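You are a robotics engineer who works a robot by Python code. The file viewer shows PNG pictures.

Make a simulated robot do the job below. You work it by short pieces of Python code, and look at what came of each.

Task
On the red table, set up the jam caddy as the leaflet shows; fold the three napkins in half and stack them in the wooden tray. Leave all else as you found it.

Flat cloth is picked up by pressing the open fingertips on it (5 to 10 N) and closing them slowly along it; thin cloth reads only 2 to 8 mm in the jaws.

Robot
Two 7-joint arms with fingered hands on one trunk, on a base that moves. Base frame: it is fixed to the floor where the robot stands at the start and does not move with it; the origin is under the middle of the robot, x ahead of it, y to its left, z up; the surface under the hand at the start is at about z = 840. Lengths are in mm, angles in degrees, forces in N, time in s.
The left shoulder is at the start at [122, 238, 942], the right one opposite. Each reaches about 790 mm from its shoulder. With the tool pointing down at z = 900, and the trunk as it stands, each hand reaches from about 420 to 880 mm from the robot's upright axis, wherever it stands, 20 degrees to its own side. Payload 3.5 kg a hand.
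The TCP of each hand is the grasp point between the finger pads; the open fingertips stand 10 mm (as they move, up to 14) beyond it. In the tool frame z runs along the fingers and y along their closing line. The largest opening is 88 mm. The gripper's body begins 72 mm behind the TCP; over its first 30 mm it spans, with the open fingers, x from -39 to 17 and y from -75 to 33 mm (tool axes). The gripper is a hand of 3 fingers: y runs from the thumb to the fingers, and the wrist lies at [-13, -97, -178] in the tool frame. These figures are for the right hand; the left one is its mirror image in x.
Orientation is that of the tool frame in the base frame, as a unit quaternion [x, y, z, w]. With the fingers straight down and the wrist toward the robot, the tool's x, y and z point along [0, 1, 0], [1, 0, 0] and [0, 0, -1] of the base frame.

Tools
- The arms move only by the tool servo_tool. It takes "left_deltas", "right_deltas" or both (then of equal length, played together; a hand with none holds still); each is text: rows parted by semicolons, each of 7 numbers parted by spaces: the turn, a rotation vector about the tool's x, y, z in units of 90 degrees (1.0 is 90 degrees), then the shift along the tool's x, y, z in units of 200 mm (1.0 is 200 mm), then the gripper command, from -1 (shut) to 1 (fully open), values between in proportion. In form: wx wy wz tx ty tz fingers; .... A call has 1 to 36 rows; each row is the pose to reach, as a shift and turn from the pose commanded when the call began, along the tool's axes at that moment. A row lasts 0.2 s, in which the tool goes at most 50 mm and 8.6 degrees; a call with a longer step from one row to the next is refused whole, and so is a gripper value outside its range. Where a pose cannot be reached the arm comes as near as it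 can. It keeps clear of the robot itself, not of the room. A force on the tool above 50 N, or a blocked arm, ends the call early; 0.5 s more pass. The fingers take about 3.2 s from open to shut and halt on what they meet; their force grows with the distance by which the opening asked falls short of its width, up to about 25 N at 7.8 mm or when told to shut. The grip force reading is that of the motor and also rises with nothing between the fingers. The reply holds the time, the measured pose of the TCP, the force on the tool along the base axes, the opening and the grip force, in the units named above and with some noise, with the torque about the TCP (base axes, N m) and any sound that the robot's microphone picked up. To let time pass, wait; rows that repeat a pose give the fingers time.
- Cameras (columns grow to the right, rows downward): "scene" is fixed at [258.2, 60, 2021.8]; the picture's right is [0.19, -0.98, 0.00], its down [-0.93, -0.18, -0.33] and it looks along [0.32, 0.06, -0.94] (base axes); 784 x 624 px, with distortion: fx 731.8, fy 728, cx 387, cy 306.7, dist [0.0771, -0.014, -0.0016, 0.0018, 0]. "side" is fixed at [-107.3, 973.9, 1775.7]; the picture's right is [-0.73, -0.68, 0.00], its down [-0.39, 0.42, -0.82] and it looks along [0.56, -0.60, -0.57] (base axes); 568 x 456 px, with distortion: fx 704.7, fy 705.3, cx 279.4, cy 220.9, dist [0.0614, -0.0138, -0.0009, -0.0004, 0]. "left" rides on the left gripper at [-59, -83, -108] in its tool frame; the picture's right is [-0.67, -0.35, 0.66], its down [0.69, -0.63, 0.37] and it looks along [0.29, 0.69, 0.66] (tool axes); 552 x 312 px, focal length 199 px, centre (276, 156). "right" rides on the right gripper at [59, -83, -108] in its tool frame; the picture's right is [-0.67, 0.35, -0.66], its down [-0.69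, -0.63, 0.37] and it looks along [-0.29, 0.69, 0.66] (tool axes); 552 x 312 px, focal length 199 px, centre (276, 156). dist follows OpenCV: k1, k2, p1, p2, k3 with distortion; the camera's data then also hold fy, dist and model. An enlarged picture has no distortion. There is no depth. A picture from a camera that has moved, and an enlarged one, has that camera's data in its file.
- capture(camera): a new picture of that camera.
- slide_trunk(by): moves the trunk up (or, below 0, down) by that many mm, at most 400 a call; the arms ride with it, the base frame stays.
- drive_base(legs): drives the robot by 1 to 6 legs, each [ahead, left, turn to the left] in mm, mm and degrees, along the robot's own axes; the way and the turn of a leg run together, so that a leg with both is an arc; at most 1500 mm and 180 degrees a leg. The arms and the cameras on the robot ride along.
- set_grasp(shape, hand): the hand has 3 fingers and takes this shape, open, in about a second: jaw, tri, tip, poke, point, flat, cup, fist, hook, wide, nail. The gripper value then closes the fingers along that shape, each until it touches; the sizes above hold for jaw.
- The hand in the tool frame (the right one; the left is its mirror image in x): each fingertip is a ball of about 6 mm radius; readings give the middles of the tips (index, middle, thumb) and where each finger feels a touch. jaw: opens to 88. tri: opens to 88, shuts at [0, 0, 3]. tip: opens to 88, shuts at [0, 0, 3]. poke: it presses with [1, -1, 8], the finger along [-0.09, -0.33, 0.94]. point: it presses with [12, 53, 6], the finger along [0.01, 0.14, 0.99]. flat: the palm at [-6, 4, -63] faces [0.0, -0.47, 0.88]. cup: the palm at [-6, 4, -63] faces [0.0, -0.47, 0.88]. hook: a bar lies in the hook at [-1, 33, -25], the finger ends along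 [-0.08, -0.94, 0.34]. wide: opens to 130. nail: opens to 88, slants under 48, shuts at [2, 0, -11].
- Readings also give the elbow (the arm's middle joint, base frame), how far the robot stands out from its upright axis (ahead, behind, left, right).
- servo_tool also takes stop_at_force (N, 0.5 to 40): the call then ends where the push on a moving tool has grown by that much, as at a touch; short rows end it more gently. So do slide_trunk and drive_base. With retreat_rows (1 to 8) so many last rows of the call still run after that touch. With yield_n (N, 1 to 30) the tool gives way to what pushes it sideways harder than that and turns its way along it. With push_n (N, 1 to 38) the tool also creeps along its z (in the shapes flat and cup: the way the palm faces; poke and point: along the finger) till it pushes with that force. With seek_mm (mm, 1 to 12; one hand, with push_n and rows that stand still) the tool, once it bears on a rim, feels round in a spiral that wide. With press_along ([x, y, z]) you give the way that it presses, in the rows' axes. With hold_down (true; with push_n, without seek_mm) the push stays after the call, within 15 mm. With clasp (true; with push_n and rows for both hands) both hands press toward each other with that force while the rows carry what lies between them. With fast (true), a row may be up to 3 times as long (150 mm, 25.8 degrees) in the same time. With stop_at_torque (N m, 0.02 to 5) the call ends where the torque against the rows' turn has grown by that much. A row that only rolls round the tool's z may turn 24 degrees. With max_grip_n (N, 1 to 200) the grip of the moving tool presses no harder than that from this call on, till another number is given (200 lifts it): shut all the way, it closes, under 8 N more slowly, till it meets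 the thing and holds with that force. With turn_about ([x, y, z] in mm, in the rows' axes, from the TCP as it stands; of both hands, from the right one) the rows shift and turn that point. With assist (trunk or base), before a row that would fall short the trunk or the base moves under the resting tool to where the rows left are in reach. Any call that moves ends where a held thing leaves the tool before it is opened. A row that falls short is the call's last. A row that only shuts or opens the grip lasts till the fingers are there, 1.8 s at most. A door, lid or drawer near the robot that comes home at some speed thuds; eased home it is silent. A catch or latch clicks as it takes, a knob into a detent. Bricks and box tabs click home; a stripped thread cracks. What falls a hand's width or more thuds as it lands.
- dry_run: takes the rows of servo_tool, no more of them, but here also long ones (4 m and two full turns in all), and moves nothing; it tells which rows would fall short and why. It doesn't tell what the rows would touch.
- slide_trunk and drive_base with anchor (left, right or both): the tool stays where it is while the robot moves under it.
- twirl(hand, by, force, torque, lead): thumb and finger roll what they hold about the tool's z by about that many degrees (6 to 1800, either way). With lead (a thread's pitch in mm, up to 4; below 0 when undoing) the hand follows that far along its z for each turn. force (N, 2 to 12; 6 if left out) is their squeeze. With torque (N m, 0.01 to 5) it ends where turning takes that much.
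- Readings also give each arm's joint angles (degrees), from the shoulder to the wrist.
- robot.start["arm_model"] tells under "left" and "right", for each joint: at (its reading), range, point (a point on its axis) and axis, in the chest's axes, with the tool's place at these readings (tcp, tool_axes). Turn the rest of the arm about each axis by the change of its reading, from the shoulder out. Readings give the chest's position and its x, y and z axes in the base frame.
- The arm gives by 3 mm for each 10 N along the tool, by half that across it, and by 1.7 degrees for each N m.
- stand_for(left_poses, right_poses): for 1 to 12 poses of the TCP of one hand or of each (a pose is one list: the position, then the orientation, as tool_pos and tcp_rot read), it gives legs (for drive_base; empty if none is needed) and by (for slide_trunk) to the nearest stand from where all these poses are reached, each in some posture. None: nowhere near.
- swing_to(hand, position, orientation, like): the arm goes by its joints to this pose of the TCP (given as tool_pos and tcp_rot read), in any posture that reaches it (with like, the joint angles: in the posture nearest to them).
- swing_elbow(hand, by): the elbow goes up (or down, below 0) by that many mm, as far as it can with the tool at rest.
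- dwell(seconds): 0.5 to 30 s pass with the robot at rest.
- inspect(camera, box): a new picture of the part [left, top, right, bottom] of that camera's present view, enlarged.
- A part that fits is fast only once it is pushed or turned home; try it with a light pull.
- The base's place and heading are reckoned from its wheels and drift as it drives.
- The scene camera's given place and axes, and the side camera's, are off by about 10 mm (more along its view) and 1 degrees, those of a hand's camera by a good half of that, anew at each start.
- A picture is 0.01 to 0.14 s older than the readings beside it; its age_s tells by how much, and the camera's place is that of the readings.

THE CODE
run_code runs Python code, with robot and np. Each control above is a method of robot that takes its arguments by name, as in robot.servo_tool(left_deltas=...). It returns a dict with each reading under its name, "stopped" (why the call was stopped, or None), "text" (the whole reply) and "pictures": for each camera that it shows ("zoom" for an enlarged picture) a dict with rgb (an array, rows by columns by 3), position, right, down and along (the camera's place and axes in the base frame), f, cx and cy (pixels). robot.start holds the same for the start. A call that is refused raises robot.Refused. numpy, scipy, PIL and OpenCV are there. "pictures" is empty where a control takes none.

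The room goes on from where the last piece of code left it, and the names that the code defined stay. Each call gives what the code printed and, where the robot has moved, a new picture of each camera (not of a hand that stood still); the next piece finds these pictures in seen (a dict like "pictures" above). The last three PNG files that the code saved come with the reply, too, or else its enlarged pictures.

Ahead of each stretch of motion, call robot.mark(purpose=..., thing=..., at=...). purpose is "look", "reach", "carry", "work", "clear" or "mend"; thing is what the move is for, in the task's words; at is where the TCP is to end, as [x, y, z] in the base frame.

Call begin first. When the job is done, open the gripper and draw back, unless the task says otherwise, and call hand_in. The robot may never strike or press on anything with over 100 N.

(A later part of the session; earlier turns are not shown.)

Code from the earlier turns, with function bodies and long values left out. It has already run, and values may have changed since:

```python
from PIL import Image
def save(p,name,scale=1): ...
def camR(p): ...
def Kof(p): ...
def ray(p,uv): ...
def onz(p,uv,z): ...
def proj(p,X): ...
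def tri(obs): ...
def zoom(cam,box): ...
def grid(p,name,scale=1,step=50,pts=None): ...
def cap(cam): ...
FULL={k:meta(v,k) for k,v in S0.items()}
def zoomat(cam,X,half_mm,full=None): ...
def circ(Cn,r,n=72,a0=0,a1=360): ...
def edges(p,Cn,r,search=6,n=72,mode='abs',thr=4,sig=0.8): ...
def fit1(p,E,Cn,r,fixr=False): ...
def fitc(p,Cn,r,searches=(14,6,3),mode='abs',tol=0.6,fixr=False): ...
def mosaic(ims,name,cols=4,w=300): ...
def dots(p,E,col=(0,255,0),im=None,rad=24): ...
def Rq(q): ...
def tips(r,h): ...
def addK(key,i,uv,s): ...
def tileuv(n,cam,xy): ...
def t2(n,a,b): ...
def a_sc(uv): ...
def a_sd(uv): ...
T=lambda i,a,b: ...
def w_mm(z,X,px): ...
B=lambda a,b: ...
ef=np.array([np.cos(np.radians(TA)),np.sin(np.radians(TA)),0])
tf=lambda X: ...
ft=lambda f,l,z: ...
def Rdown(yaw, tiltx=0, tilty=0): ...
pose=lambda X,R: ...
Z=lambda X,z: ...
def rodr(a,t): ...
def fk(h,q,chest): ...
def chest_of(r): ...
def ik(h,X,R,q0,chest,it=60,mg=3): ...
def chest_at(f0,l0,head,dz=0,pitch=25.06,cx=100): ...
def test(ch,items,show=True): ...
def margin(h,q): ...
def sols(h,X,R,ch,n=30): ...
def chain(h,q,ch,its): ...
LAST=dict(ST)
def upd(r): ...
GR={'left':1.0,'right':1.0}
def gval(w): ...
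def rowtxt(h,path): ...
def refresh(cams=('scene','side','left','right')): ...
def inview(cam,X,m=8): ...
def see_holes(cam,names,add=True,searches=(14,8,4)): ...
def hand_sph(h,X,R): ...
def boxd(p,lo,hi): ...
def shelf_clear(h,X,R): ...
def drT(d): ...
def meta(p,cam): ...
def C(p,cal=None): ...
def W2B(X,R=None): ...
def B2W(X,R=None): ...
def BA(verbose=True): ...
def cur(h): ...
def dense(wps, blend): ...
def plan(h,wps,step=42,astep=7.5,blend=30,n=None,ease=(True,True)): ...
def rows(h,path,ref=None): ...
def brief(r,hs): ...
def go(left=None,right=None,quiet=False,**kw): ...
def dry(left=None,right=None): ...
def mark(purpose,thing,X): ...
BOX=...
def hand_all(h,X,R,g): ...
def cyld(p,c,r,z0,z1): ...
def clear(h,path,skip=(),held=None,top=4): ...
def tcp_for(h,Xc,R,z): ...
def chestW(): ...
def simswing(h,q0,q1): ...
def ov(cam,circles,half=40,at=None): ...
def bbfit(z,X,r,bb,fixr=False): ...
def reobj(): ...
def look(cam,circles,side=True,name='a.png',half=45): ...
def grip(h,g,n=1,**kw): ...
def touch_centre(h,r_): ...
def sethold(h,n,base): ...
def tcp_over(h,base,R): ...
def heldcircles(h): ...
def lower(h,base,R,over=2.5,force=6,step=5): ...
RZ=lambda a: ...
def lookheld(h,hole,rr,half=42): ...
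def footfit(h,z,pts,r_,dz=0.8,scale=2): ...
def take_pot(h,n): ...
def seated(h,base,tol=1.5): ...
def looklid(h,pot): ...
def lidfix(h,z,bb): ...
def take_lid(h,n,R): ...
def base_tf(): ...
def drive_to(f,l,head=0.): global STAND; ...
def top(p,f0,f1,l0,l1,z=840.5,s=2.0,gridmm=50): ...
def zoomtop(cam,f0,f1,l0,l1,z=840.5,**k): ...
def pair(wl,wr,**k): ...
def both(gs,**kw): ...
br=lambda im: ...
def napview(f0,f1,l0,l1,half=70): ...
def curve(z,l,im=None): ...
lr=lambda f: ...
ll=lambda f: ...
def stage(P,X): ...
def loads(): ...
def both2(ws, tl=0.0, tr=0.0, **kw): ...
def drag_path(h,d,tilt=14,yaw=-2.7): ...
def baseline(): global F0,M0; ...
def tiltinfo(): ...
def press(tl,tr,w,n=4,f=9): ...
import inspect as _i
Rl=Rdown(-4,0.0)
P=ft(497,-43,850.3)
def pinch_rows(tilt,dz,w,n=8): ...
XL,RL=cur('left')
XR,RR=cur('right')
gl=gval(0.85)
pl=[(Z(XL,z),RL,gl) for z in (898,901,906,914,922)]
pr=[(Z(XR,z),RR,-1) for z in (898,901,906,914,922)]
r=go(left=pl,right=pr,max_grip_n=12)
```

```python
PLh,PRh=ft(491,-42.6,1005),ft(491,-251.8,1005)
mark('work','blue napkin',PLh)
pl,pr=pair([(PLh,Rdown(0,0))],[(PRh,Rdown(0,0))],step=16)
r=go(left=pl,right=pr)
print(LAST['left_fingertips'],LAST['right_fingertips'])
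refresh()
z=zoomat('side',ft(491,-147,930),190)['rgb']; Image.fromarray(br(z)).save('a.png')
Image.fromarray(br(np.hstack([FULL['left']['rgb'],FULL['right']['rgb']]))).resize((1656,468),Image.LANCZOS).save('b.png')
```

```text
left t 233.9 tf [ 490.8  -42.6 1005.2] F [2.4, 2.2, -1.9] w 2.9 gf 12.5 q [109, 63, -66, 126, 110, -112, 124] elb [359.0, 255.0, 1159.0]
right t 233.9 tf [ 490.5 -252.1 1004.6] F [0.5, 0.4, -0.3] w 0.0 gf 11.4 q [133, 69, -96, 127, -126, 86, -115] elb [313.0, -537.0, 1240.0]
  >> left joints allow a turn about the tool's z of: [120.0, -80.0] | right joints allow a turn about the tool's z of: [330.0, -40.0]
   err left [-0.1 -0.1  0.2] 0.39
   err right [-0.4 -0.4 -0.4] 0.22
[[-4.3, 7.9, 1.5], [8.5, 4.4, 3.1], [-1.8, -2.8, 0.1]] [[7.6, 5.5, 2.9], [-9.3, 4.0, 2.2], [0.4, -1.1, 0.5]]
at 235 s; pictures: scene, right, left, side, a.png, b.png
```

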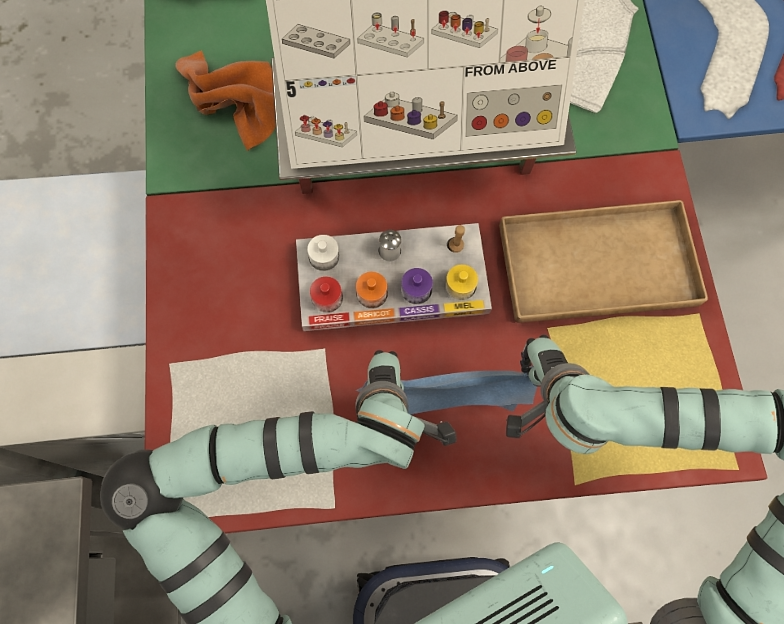

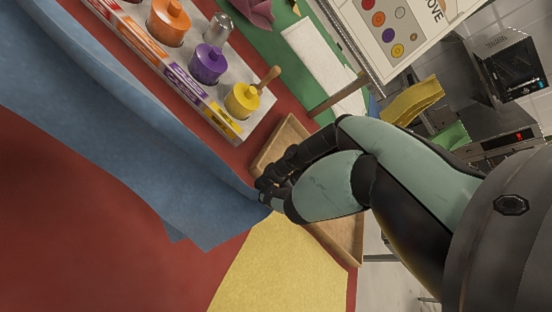

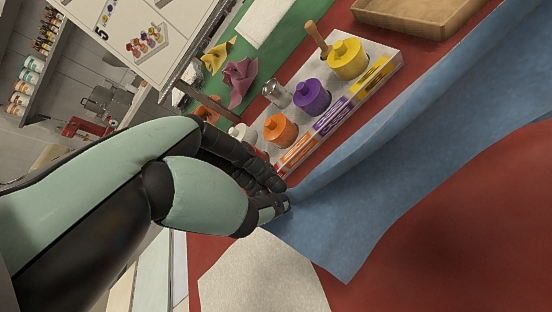

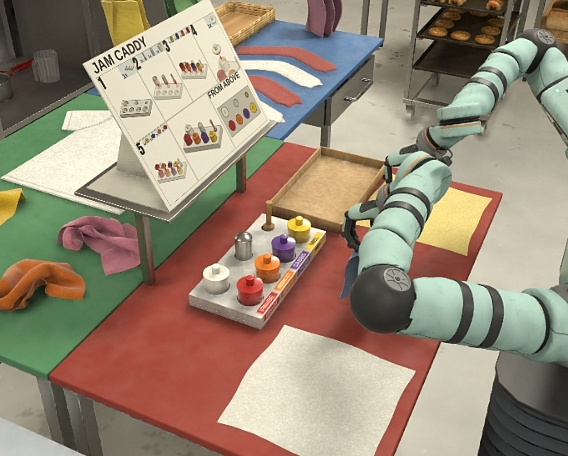

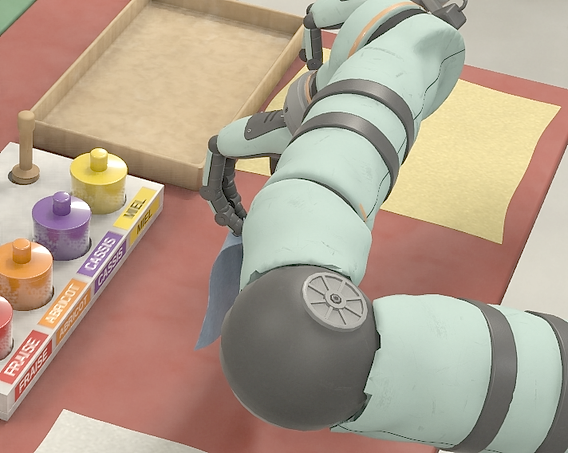

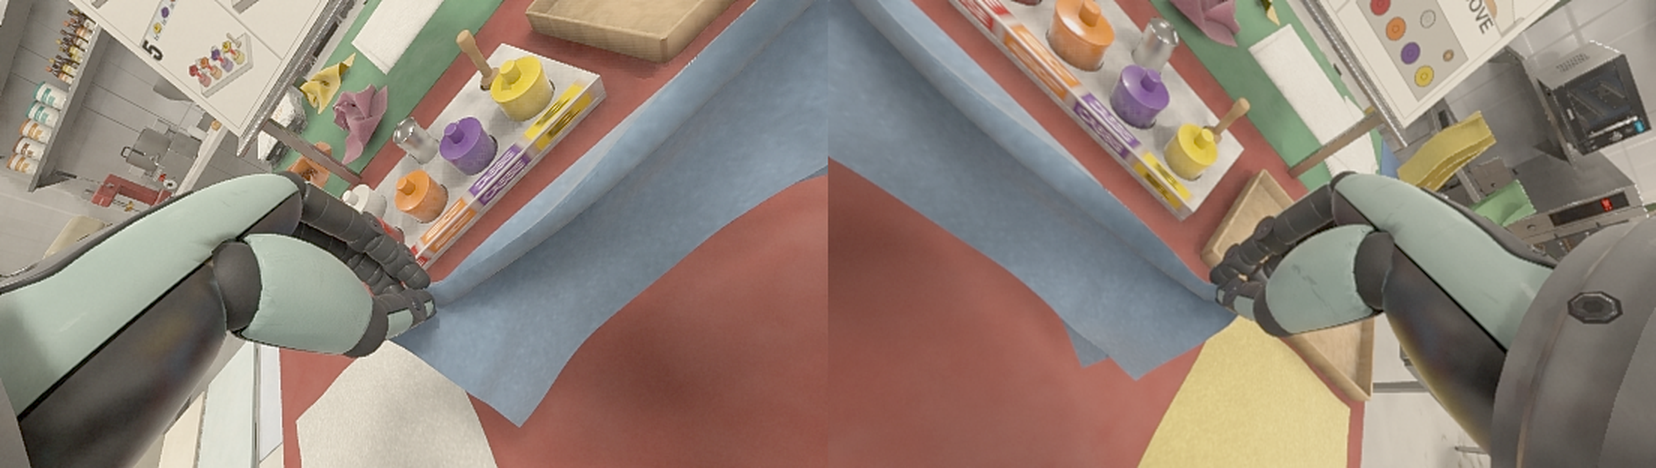

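```python
z1=zoom('scene',[340,340,560,450]); Image.fromarray(br(z1['rgb'])).resize((1568,784),Image.LANCZOS).save('a.png'); print(z1['rgb'].shape)
def ray_plane_f(p,uv,f):
    p=C(p); A=onz(p,uv,850); B=onz(p,uv,950); a,b=tf(A),tf(B); a=np.array(a,float);b=np.array(b,float)
    t=(f-a[0])/(b[0]-a[0]); return np.round(a+(b-a)*t,1)
for nm,c,uv in (('R near','right',(207,252)),('R far','right',(172,243)),('L near','left',(347,284)),('L far side','side',(340,299))):
    print(nm,[ (z,tf(onz(C(FULL[c]),uv,z))) for z in (860,880,900,920)])
```

```text
(630, 784, 3)
R near [(860, array([ 472.8, -286.2,  860. ])), (880, array([ 467.8, -279.1,  880. ])), (900, array([ 462.7, -272. ,  900. ])), (920, array([ 457.7, -264.9,  920. ]))]
R far [(860, array([ 460.1, -245.9,  860. ])), (880, array([ 456.1, -242. ,  880. ])), (900, array([ 452.1, -238. ,  900. ])), (920, array([ 448.1, -234.1,  920. ]))]
L near [(860, array([451.8,   4.8, 860. ])), (880, array([448.8,  -3.8, 880. ])), (900, array([445.8, -12.4, 900. ])), (920, array([442.9, -21.1, 920. ]))]
L far side [(860, array([525.8, -47.9, 860. ])), (880, array([518.3, -25.8, 880. ])), (900, array([510.7,  -3.6, 900. ])), (920, array([503.2,  18.5, 920. ]))]
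at 235 s; pictures: a.png
```

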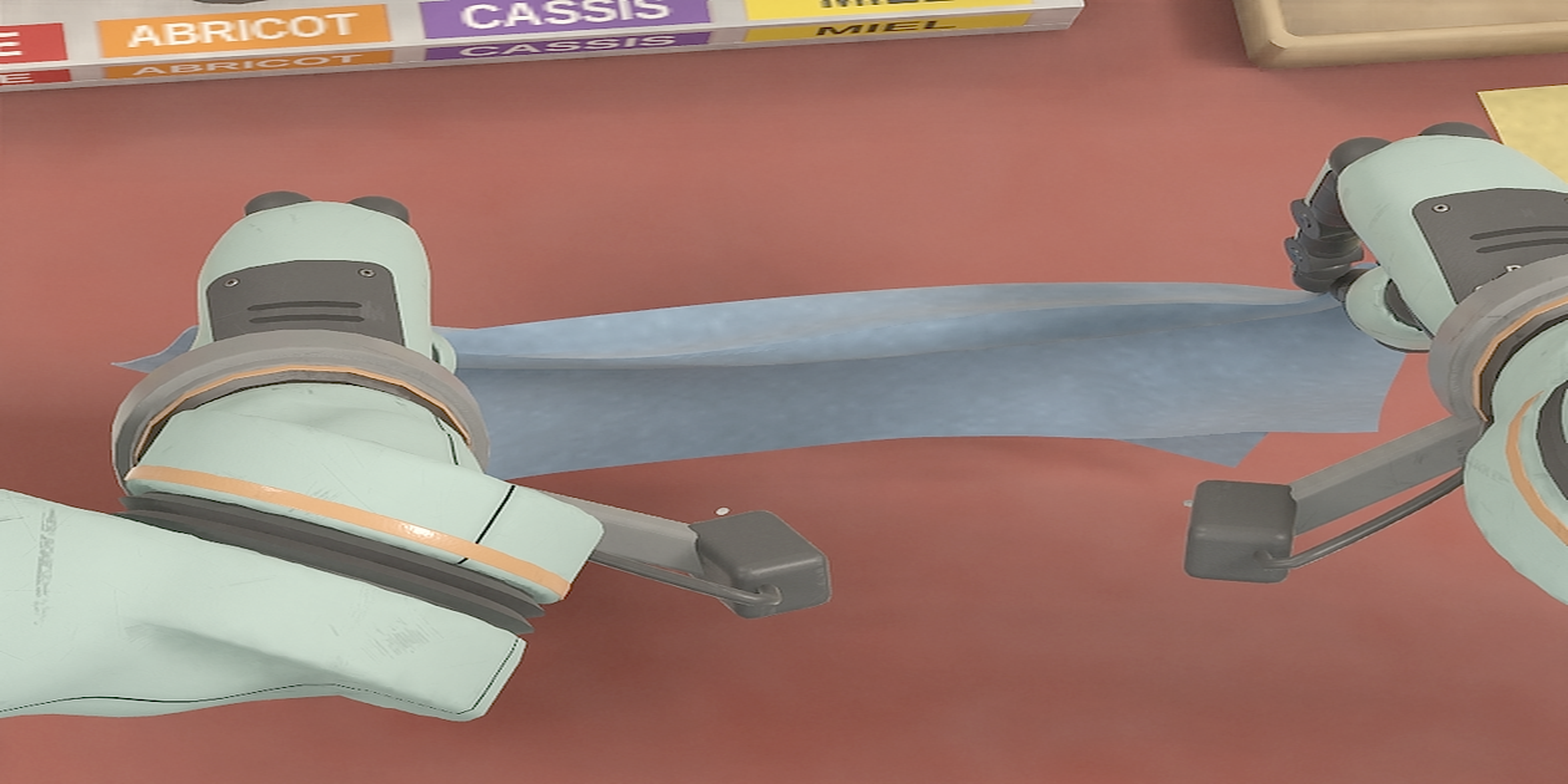

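```python
zz=C(meta(z1,'scene'))
cR,cL,cS=C(FULL['right']),C(FULL['left']),C(FULL['side'])
for nm,obs,h in (('R near',[(zz,(689,346.3)),(cR,(206,253))],'right'),('R far',[(zz,(617.5,375.3)),(cR,(171.5,244))],'right'),('L far',[(zz,(55.5,292.5)),(cS,(340,299))],'left')):
    X,e=tri(obs); print(nm,tf(X),e,'dist to TCP',round(np.linalg.norm(X-cur(h)[0]),1))
print(base_tf())
for f0 in (70,90,110):
    print(f0, 752-f0, 600-f0)
```

```text
R near [ 462.6 -273.2  895.5] [0.0, 0.0] dist to TCP 114.6
R far [ 458.2 -245.6  864.5] [0.4, 0.4] dist to TCP 143.9
L far [510.4   2.3 905.6] [1.7, 1.7] dist to TCP 111.1
(array([  12.6, -134.4]), np.float64(0.11729361383769543))
70 682 530
90 662 510
110 642 490
at 235 s; pictures: none, as the robot has not moved
```

```python
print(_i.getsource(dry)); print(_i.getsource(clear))
sc=C(FULL['scene']); sd=C(FULL['side'])
print('leg foot',tf(onz(sc,(527,171),840)),tf(onz(sd,(241,190),840)), 'left leg',tf(onz(sc,(306,191),840)))
def lay_path(f0shift,lL,lR,zf,fe=768,tilt=18):
    pts=[(585,960,6),(640,946,12),(692,912,16),(738,882,tilt),(fe,zf,tilt)]
    wl=[(ft(f-f0shift,lL,z),Rdown(0,t)) for f,z,t in pts]; wr=[(ft(f-f0shift,lR,z),Rdown(0,t)) for f,z,t in pts]
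    return pair(wl,wr,step=20)
for f0 in (75,90,105):
    pl,pr=lay_path(f0-12.6,-134.4+104.6,-134.4-104.6,858)
    print(f0,len(pl)); dry(pl,pr)
```

```text
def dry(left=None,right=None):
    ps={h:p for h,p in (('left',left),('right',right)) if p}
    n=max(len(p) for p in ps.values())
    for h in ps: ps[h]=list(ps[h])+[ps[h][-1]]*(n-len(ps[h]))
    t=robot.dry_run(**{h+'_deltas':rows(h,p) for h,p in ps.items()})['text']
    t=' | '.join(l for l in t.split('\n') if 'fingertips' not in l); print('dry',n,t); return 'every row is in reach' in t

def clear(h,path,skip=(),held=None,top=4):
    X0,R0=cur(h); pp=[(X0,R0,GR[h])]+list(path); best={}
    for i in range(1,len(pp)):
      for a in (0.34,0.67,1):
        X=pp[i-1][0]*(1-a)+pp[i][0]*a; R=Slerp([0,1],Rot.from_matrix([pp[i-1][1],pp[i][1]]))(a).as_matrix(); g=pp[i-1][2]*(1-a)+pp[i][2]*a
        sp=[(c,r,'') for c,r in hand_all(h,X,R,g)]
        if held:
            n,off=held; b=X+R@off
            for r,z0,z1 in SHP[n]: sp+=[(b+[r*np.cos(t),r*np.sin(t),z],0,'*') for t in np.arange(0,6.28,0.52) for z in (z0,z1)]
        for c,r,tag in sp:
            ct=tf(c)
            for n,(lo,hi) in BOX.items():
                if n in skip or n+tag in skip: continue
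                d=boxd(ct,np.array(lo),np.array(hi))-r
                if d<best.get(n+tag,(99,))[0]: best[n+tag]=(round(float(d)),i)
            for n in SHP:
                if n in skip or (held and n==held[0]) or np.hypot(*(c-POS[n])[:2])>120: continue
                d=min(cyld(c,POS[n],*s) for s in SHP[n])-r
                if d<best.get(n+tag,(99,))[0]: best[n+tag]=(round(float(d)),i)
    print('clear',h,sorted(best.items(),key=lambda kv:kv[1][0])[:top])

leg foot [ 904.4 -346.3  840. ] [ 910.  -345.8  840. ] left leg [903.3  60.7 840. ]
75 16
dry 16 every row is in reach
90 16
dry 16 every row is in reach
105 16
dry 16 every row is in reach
at 235 s; pictures: scene, side
```

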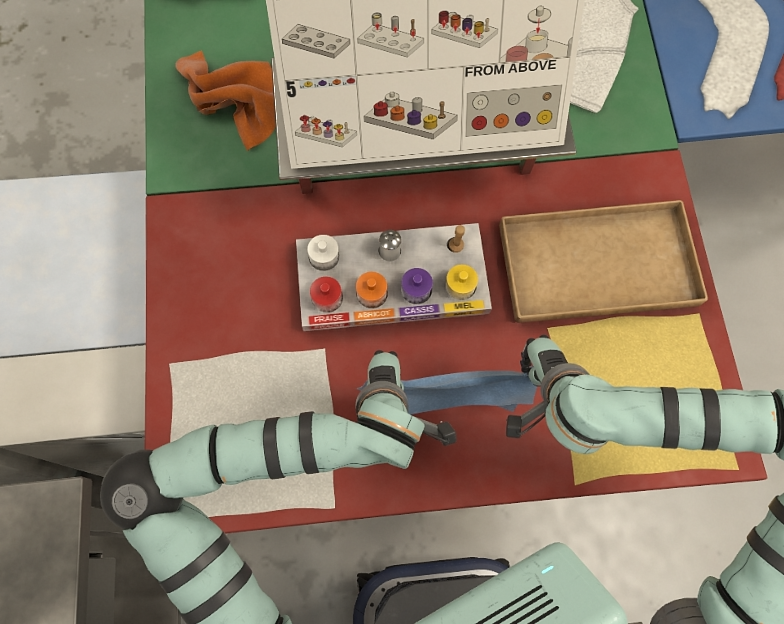

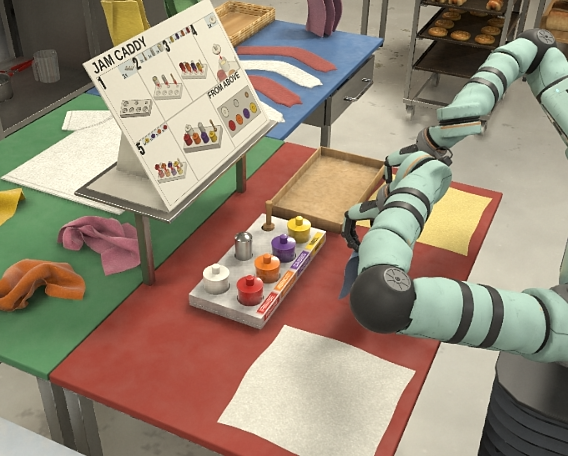

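```python
print(BOX)
import io,contextlib
for f0 in (40,50,60):
  for t in (18,10):
    pl,pr=lay_path(f0-12.6,-134.4+104.6,-134.4-104.6,858,tilt=t)
    print(f0,t); dry(pl,pr)
def hand_gap(h,X,R,g):
    out={}
    for c,r in hand_all(h,X,R,g):
        ct=tf(c)
        for n,(lo,hi) in dict(farwall=((799,-592,840),(806,-276,871)),shelf=((819,-368,1027),(1000,87,1045)),leg=((895,-358,840),(920,-334,1030))).items():
            d=boxd(ct,np.array(lo),np.array(hi))-r; out[n]=min(out.get(n,999),round(float(d),1))
    return out
for fe in (760,768):
  for t in (0,10,18,28):
    print(fe,t,[hand_gap('left',ft(fe,-331,857),Rdown(0,t),gval(w)) for w in (0,20)])
```

```text
{'shelf': ([819, -368, 1027], [1060, 87, 1045]), 'leaf': ([845, -350, 1045], [1060, 70, 1130]), 'leaf2': ([875, -350, 1130], [1060, 70, 1400]), 'legL': ([895, 48, 840], [916, 70, 1030]), 'legR': ([894, -351, 840], [916, -329, 1030]), 'caddy': ([635, -236, 840], [793, 83, 870.6]), 'trayF': ([792, -593, 840], [801, -275, 872]), 'trayN': ([608, -593, 840], [617, -275, 872]), 'trayL': ([608, -283, 840], [801, -275, 872]), 'trayR': ([608, -593, 840], [801, -585, 872]), 'table': ([320, -630, 800], [1500, 350, 840])}
40 18
dry 18 left hand would fall short: row 17, 18 (row 17: the arm is stretched; short by 6.0 mm and 0.0 degrees; the last pose is in reach with the trunk moved by -50.0 mm; with assist the robot looks for a place from which the rows are in reach) | right hand would fall short: row 16, 17, 18 (row 16: joint 7 at its end (1 is at the shoulder); short by 11.0 mm and 0.0 degrees; the last pose is in reach with the trunk moved by -50.0 mm; with assist the robot looks for a place from which the rows are in reach)
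40 10
dry 18 every row is in reach
50 18
dry 17 right hand would fall short: row 16, 17 (row 16: joint 7 at its end (1 is at the shoulder); short by 5.0 mm and 0.0 degrees; another posture of the arm reaches the last pose; with assist the robot looks for a place from which the rows are in reach)
50 10
dry 17 every row is in reach
60 18
dry 17 every row is in reach
60 10
dry 17 every row is in reach
760 0 [{'farwall': 18.2, 'shelf': 80.6, 'leg': 97.0}, {'farwall': 11.0, 'shelf': 80.6, 'leg': 92.0}]
760 10 [{'farwall': 11.0, 'shelf': 66.7, 'leg': 87.2}, {'farwall': 8.9, 'shelf': 66.7, 'leg': 85.6}]
760 18 [{'farwall': 5.4, 'shelf': 44.1, 'leg': 77.9}, {'farwall': 3.8, 'shelf': 44.1, 'leg': 77.9}]
760 28 [{'farwall': -1.8, 'shelf': 13.2, 'leg': 67.4}, {'farwall': -3.9, 'shelf': 13.2, 'leg': 67.4}]
768 0 [{'farwall': 13.0, 'shelf': 76.3, 'leg': 89.0}, {'farwall': 3.0, 'shelf': 76.3, 'leg': 84.0}]
768 10 [{'farwall': 10.5, 'shelf': 58.8, 'leg': 79.3}, {'farwall': 0.9, 'shelf': 58.8, 'leg': 77.6}]
768 18 [{'farwall': 5.4, 'shelf': 36.1, 'leg': 70.0}, {'farwall': -0.4, 'shelf': 36.1, 'leg': 70.0}]
768 28 [{'farwall': -0.1, 'shelf': 5.2, 'leg': 59.5}, {'farwall': -1.3, 'shelf': 5.2, 'leg': 59.5}]
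at 235 s; pictures: scene, side
```

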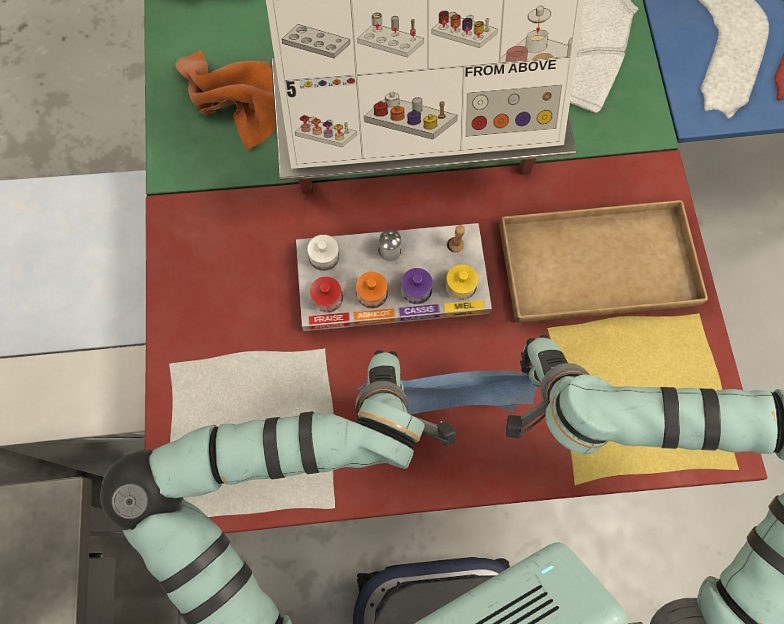

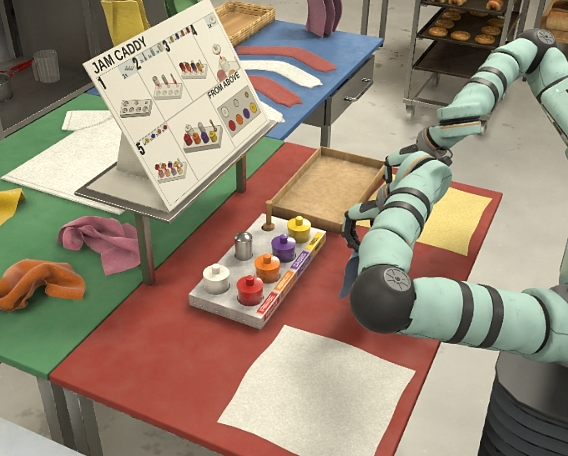

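```python
(fb,lb),_=base_tf()
for f0,l0 in ((30,-445),(38,-445)):
    sh=lambda f,l,z: ft(f-f0+fb,l-l0+lb,z)
    print(f0,l0)
    pts=[(585,960,4),(640,946,8),(692,912,10),(735,882,10),(762,860,10)]
    pl,pr=pair([(sh(f,-331,z),Rdown(0,t)) for f,z,t in pts],[(sh(f,-540,z),Rdown(0,t)) for f,z,t in pts],step=25); dry(pl,pr)
    pl,pr=pair([(sh(470,-357,z),Rdown(0,0)) for z in (900,850)],[(sh(470,-574,z),Rdown(0,0)) for z in (900,850)],step=25); dry(pl,pr)
```

```text
30 -445
dry 15 every row is in reach
dry 10 every row is in reach
38 -445
dry 15 every row is in reach
dry 10 every row is in reach
at 235 s; pictures: scene, side
```

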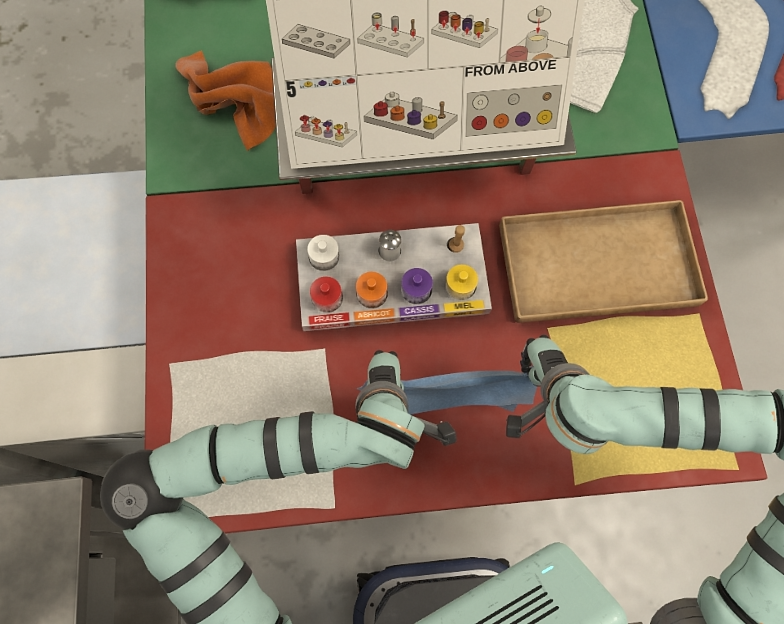

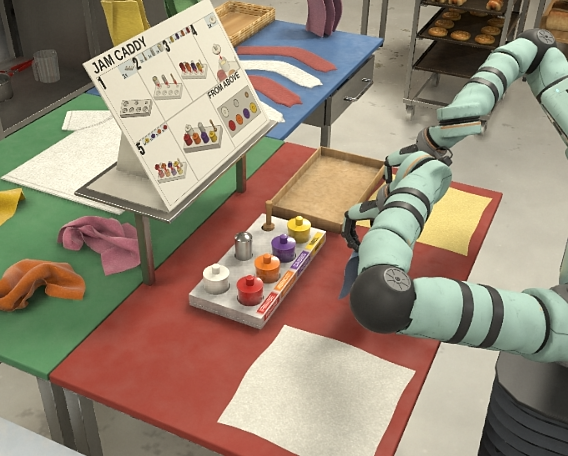

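```python
mark('carry','blue napkin',ft(762,-330,860))
r=drive_to(35,-430)
refresh()
Image.fromarray(zoomtop('scene',420,830,-640,-230,s=1.6)).save('a.png')
```

```text
leg [  21.8 -295.6    0. ] 0.0
left t 237.1 tf [ 513.7 -334.1 1004.9] F [1.6, 0.7, -0.2] w 2.9 gf 12.2 q [109, 63, -66, 126, 110, -112, 124] elb [380.0, -40.0, 1159.0]
right t 237.1 tf [ 513.8 -543.4 1005.2] F [0.3, -0.2, 0.8] w 0.0 gf 12.0 q [133, 69, -96, 127, -126, 86, -115] elb [336.0, -830.0, 1240.0]
(array([  30.5, -433.8]), np.float64(0.2172936138376933))
at 238 s; pictures: scene, right, left, side, a.png
```

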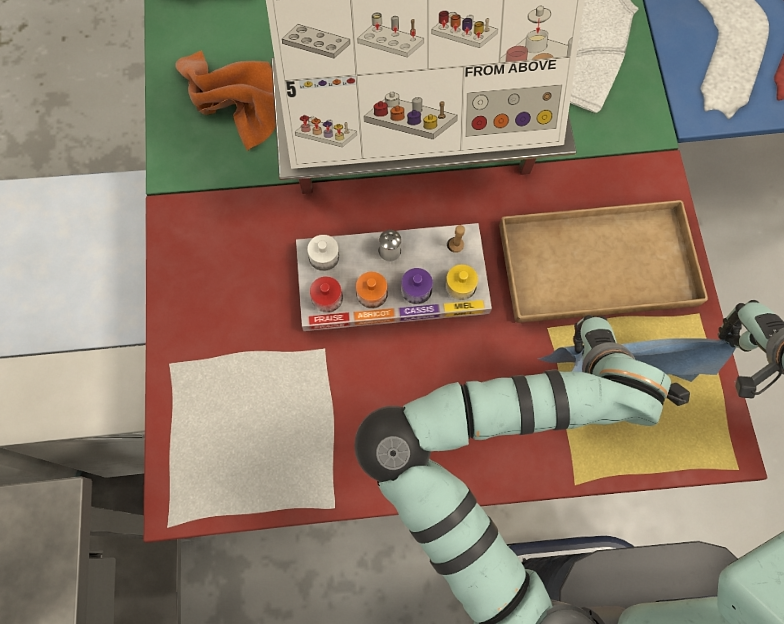

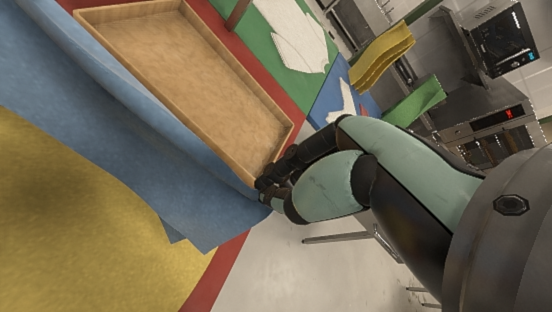

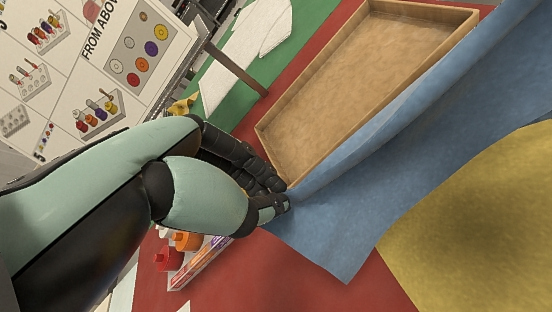

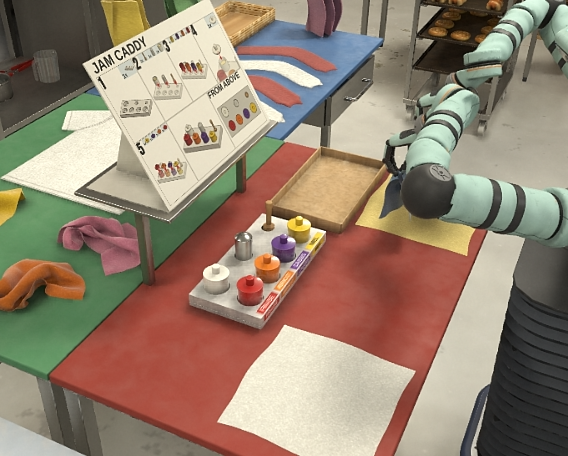

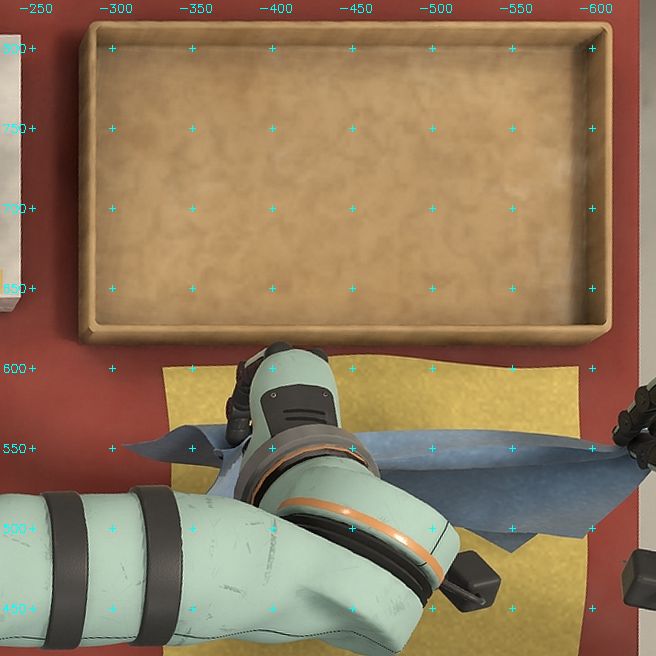

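```python
def rim_check():
    rim={'FL':(802,-276),'FR':(802,-592),'NL':(612,-276),'NR':(612,-592)}
    out=[]
    for cam in ('left','right'):
        p=C(FULL[cam]); a=top(p,590,830,-620,-250,871,s=2) ; out.append(br(a))
    zz=zoomtop('scene',590,830,-620,-250,871,s=2); out.append(zz)
    Image.fromarray(np.vstack(out)).save('a.png')
rim_check()
```

```text
at 238 s; pictures: a.png
```

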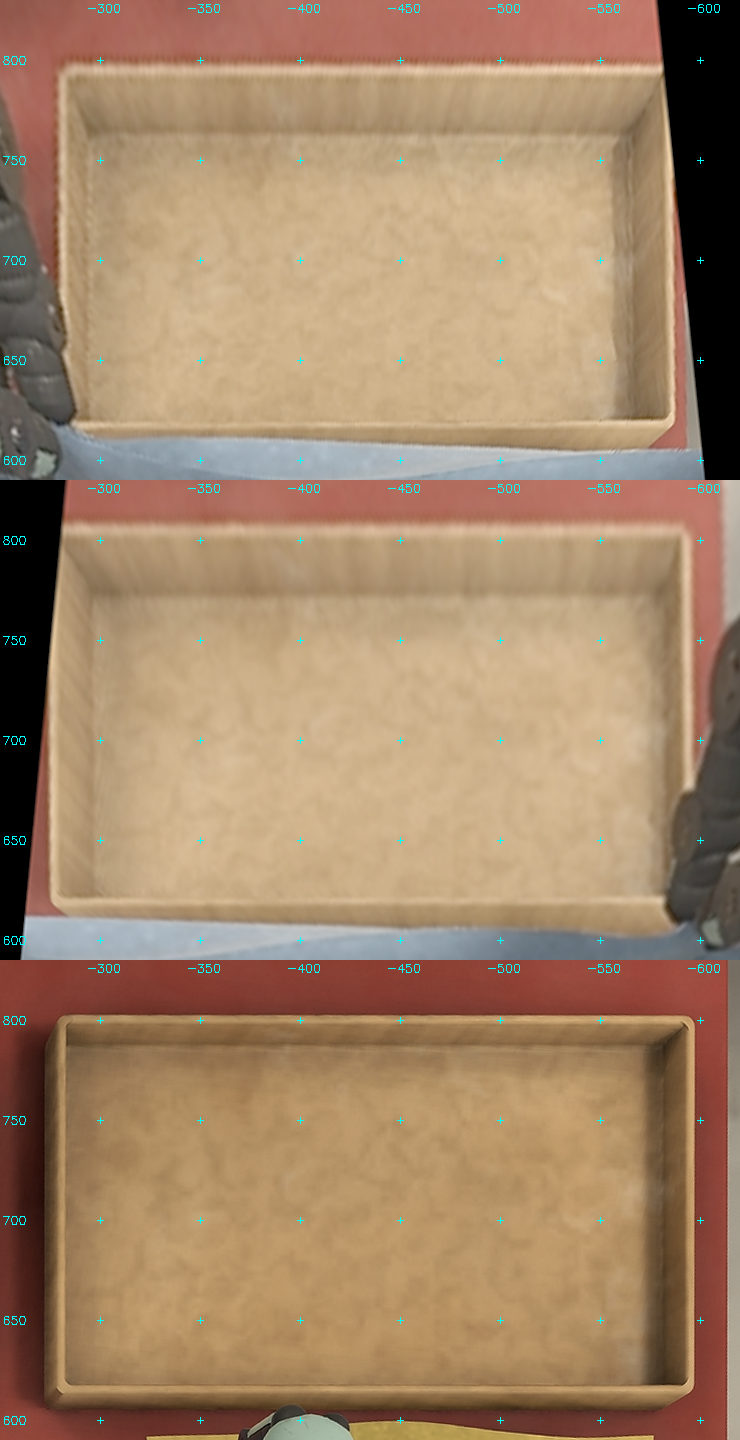

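```python
def lay(lL,lR,fe,zf,z0=958,step=18,feR=None):
    pts=[(578,z0+4,4),(640,z0-12,8),(692,912+(zf-860)*0.5,10),(735,882+(zf-860)*0.7,10),(fe,zf,10)]
    wl=[(ft(f,lL,z),Rdown(0,t)) for f,z,t in pts]; wr=[(ft(f+(0 if feR is None else (feR-fe)*i/4),lR,z),Rdown(0,t)) for i,(f,z,t) in enumerate(pts)]
    return pair(wl,wr,step=step)
pl,pr=lay(-329.5,-539,763,862)
if dry(pl,pr):
    r=go(left=pl,right=pr)
    refresh()
    Image.fromarray(zoomtop('scene',560,830,-640,-230,z=848,s=2)).save('a.png')
    Image.fromarray(br(np.hstack([FULL['left']['rgb'],FULL['right']['rgb']]))).resize((1656,468),Image.LANCZOS).save('b.png')
```

```text
dry 19 every row is in reach
left t 243.0 tf [ 763.2 -331.1  861.7] F [1.6, 0.9, 1.5] w 2.9 gf 11.9 q [96, 28, -62, 42, 88, -83, 60] elb [440.0, -186.0, 1050.0]
right t 243.0 tf [ 763.8 -540.8  861.8] F [0.2, 0.0, 1.4] w 0.0 gf 11.9 q [107, 32, -95, 44, -106, 68, -159] elb [441.0, -687.0, 1098.0]
  >> left joints allow a turn about the tool's z of: [30.0, -30.0] | right joints allow a turn about the tool's z of: [30.0, -10.0]
   err left [ 0.6 -1.4 -0.3] 0.24
   err right [ 1.3 -1.5 -0.2] 0.28
at 243 s; pictures: scene, right, left, side, a.png, b.png
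```

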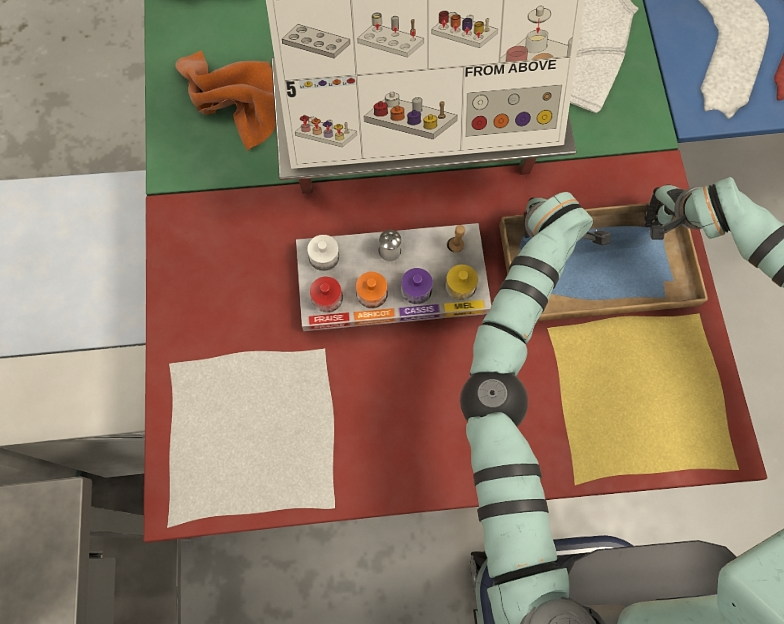

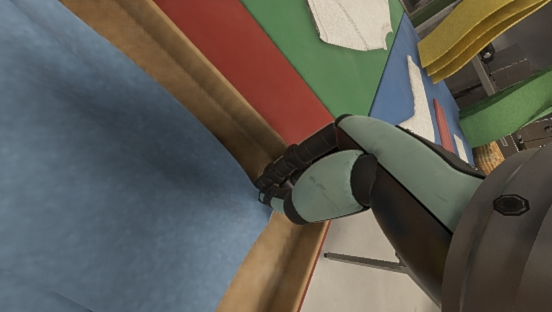

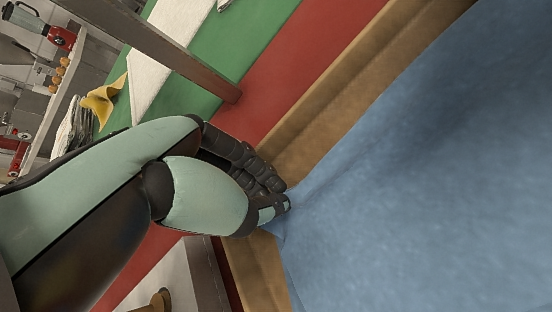

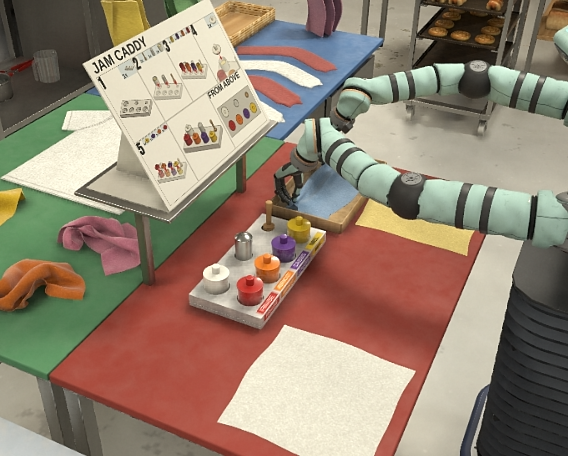

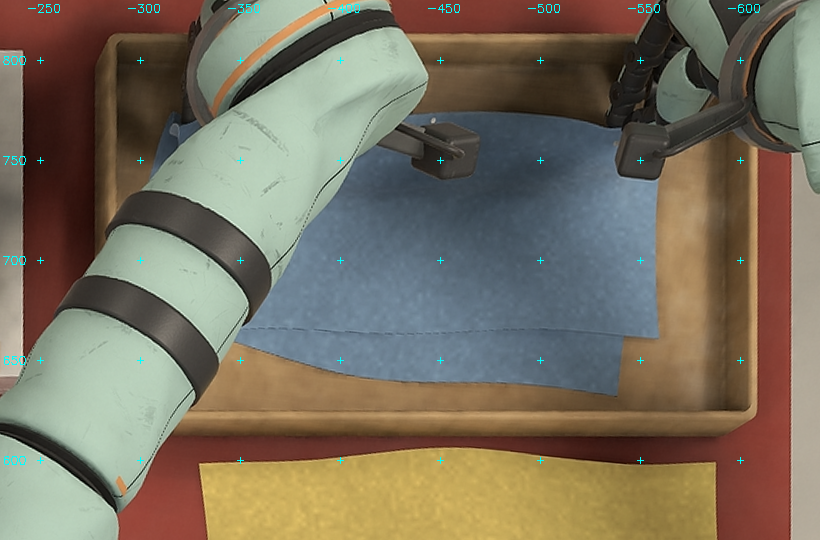

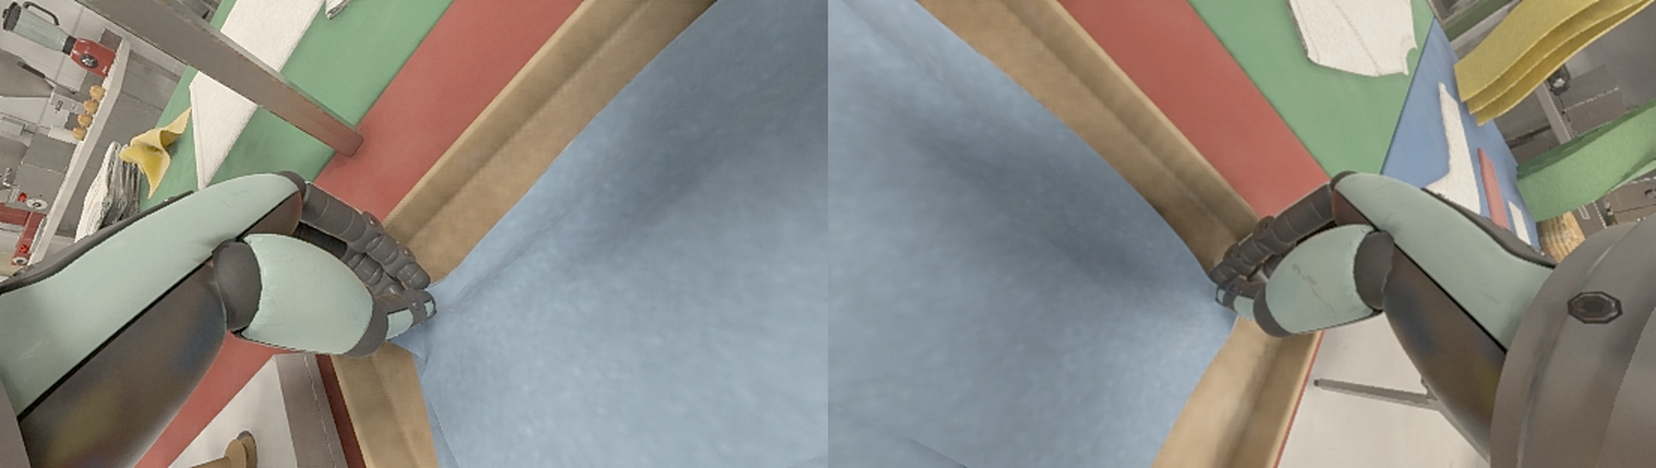

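```python
XL,RL=cur('left'); XR,RR=cur('right')
mark('clear','blue napkin',ft(600,-345,935))
g=gval(20)
r=go(left=[(XL,RL,g)],right=[(XR,RR,g)])
pl,pr=pair([(Z(XL,900)-ef*5,RL,g),(ft(690,-335,935),Rdown(0,4),gval(30)),(ft(520,-352,935),Rdown(0,0),gval(40))],[(Z(XR,895)-ef*5,RR,g),(ft(720,-536,905),Rdown(0,6),g),(ft(690,-534,905),Rdown(0,4),g)],step=30)
r=go(left=pl,right=pr)
refresh()
Image.fromarray(zoomtop('scene',560,830,-640,-230,z=848,s=2)).save('a.png')
Image.fromarray(br(np.hstack([FULL['left']['rgb'],FULL['right']['rgb']]))).resize((1656,468),Image.LANCZOS).save('b.png')
Image.fromarray(br(zoomat('side',ft(705,-435,850),150)['rgb'])).resize((1136,912),Image.LANCZOS).save('c.png')
```

```text
left t 244.2 tf [ 762.3 -331.   862.4] F [0.2, 0.6, 2.2] w 19.4 gf 0.2 q [96, 28, -62, 42, 88, -83, 60] elb [440.0, -186.0, 1050.0]
right t 244.2 tf [ 763.  -540.8  862.8] F [-2.2, -1.3, 1.7] w 20.2 gf 0.1 q [107, 32, -95, 44, -106, 68, -159] elb [441.0, -686.0, 1098.0]
  >> left_mean force: [0.99, 0.97, 1.65] | left_touch: [-, [9.4, 39.6, -13.8], -] | right_mean force: [-0.64, -0.56, 1.42] | right_touch: [-, [-8.7, 40.0, -14.7], -] | left joints allow a turn about the tool's z of: [30.0, -30.0] | right joints allow a turn about the tool's z of: [30.0, -10.0]
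   err left [-0.8 -0.2  0.7] 0.16
   err right [-0.8 -0.3  1. ] 0.15
left t 247.7 tf [ 521.1 -351.7  934.5] F [1.7, 3.0, 1.1] w 37.8 gf 0.0 q [100, 57, -69, 126, 97, -111, 127] elb [400.0, -53.0, 1111.0]
right t 247.7 tf [ 690.3 -533.9  903.5] F [1.3, 0.9, 1.4] w 20.5 gf 0.0 q [115, 48, -99, 83, -120, 68, -131] elb [416.0, -757.0, 1159.0]
  >> left joints allow a turn about the tool's z of: [140.0, -80.0] | right joints allow a turn about the tool's z of: [80.0, -30.0]
   err left [ 0.9  0.6 -0.5] 0.16
   err right [ 0.3  0.2 -1.5] 0.24
at 248 s; pictures: scene, right, left, side, a.png, b.png, c.png
```

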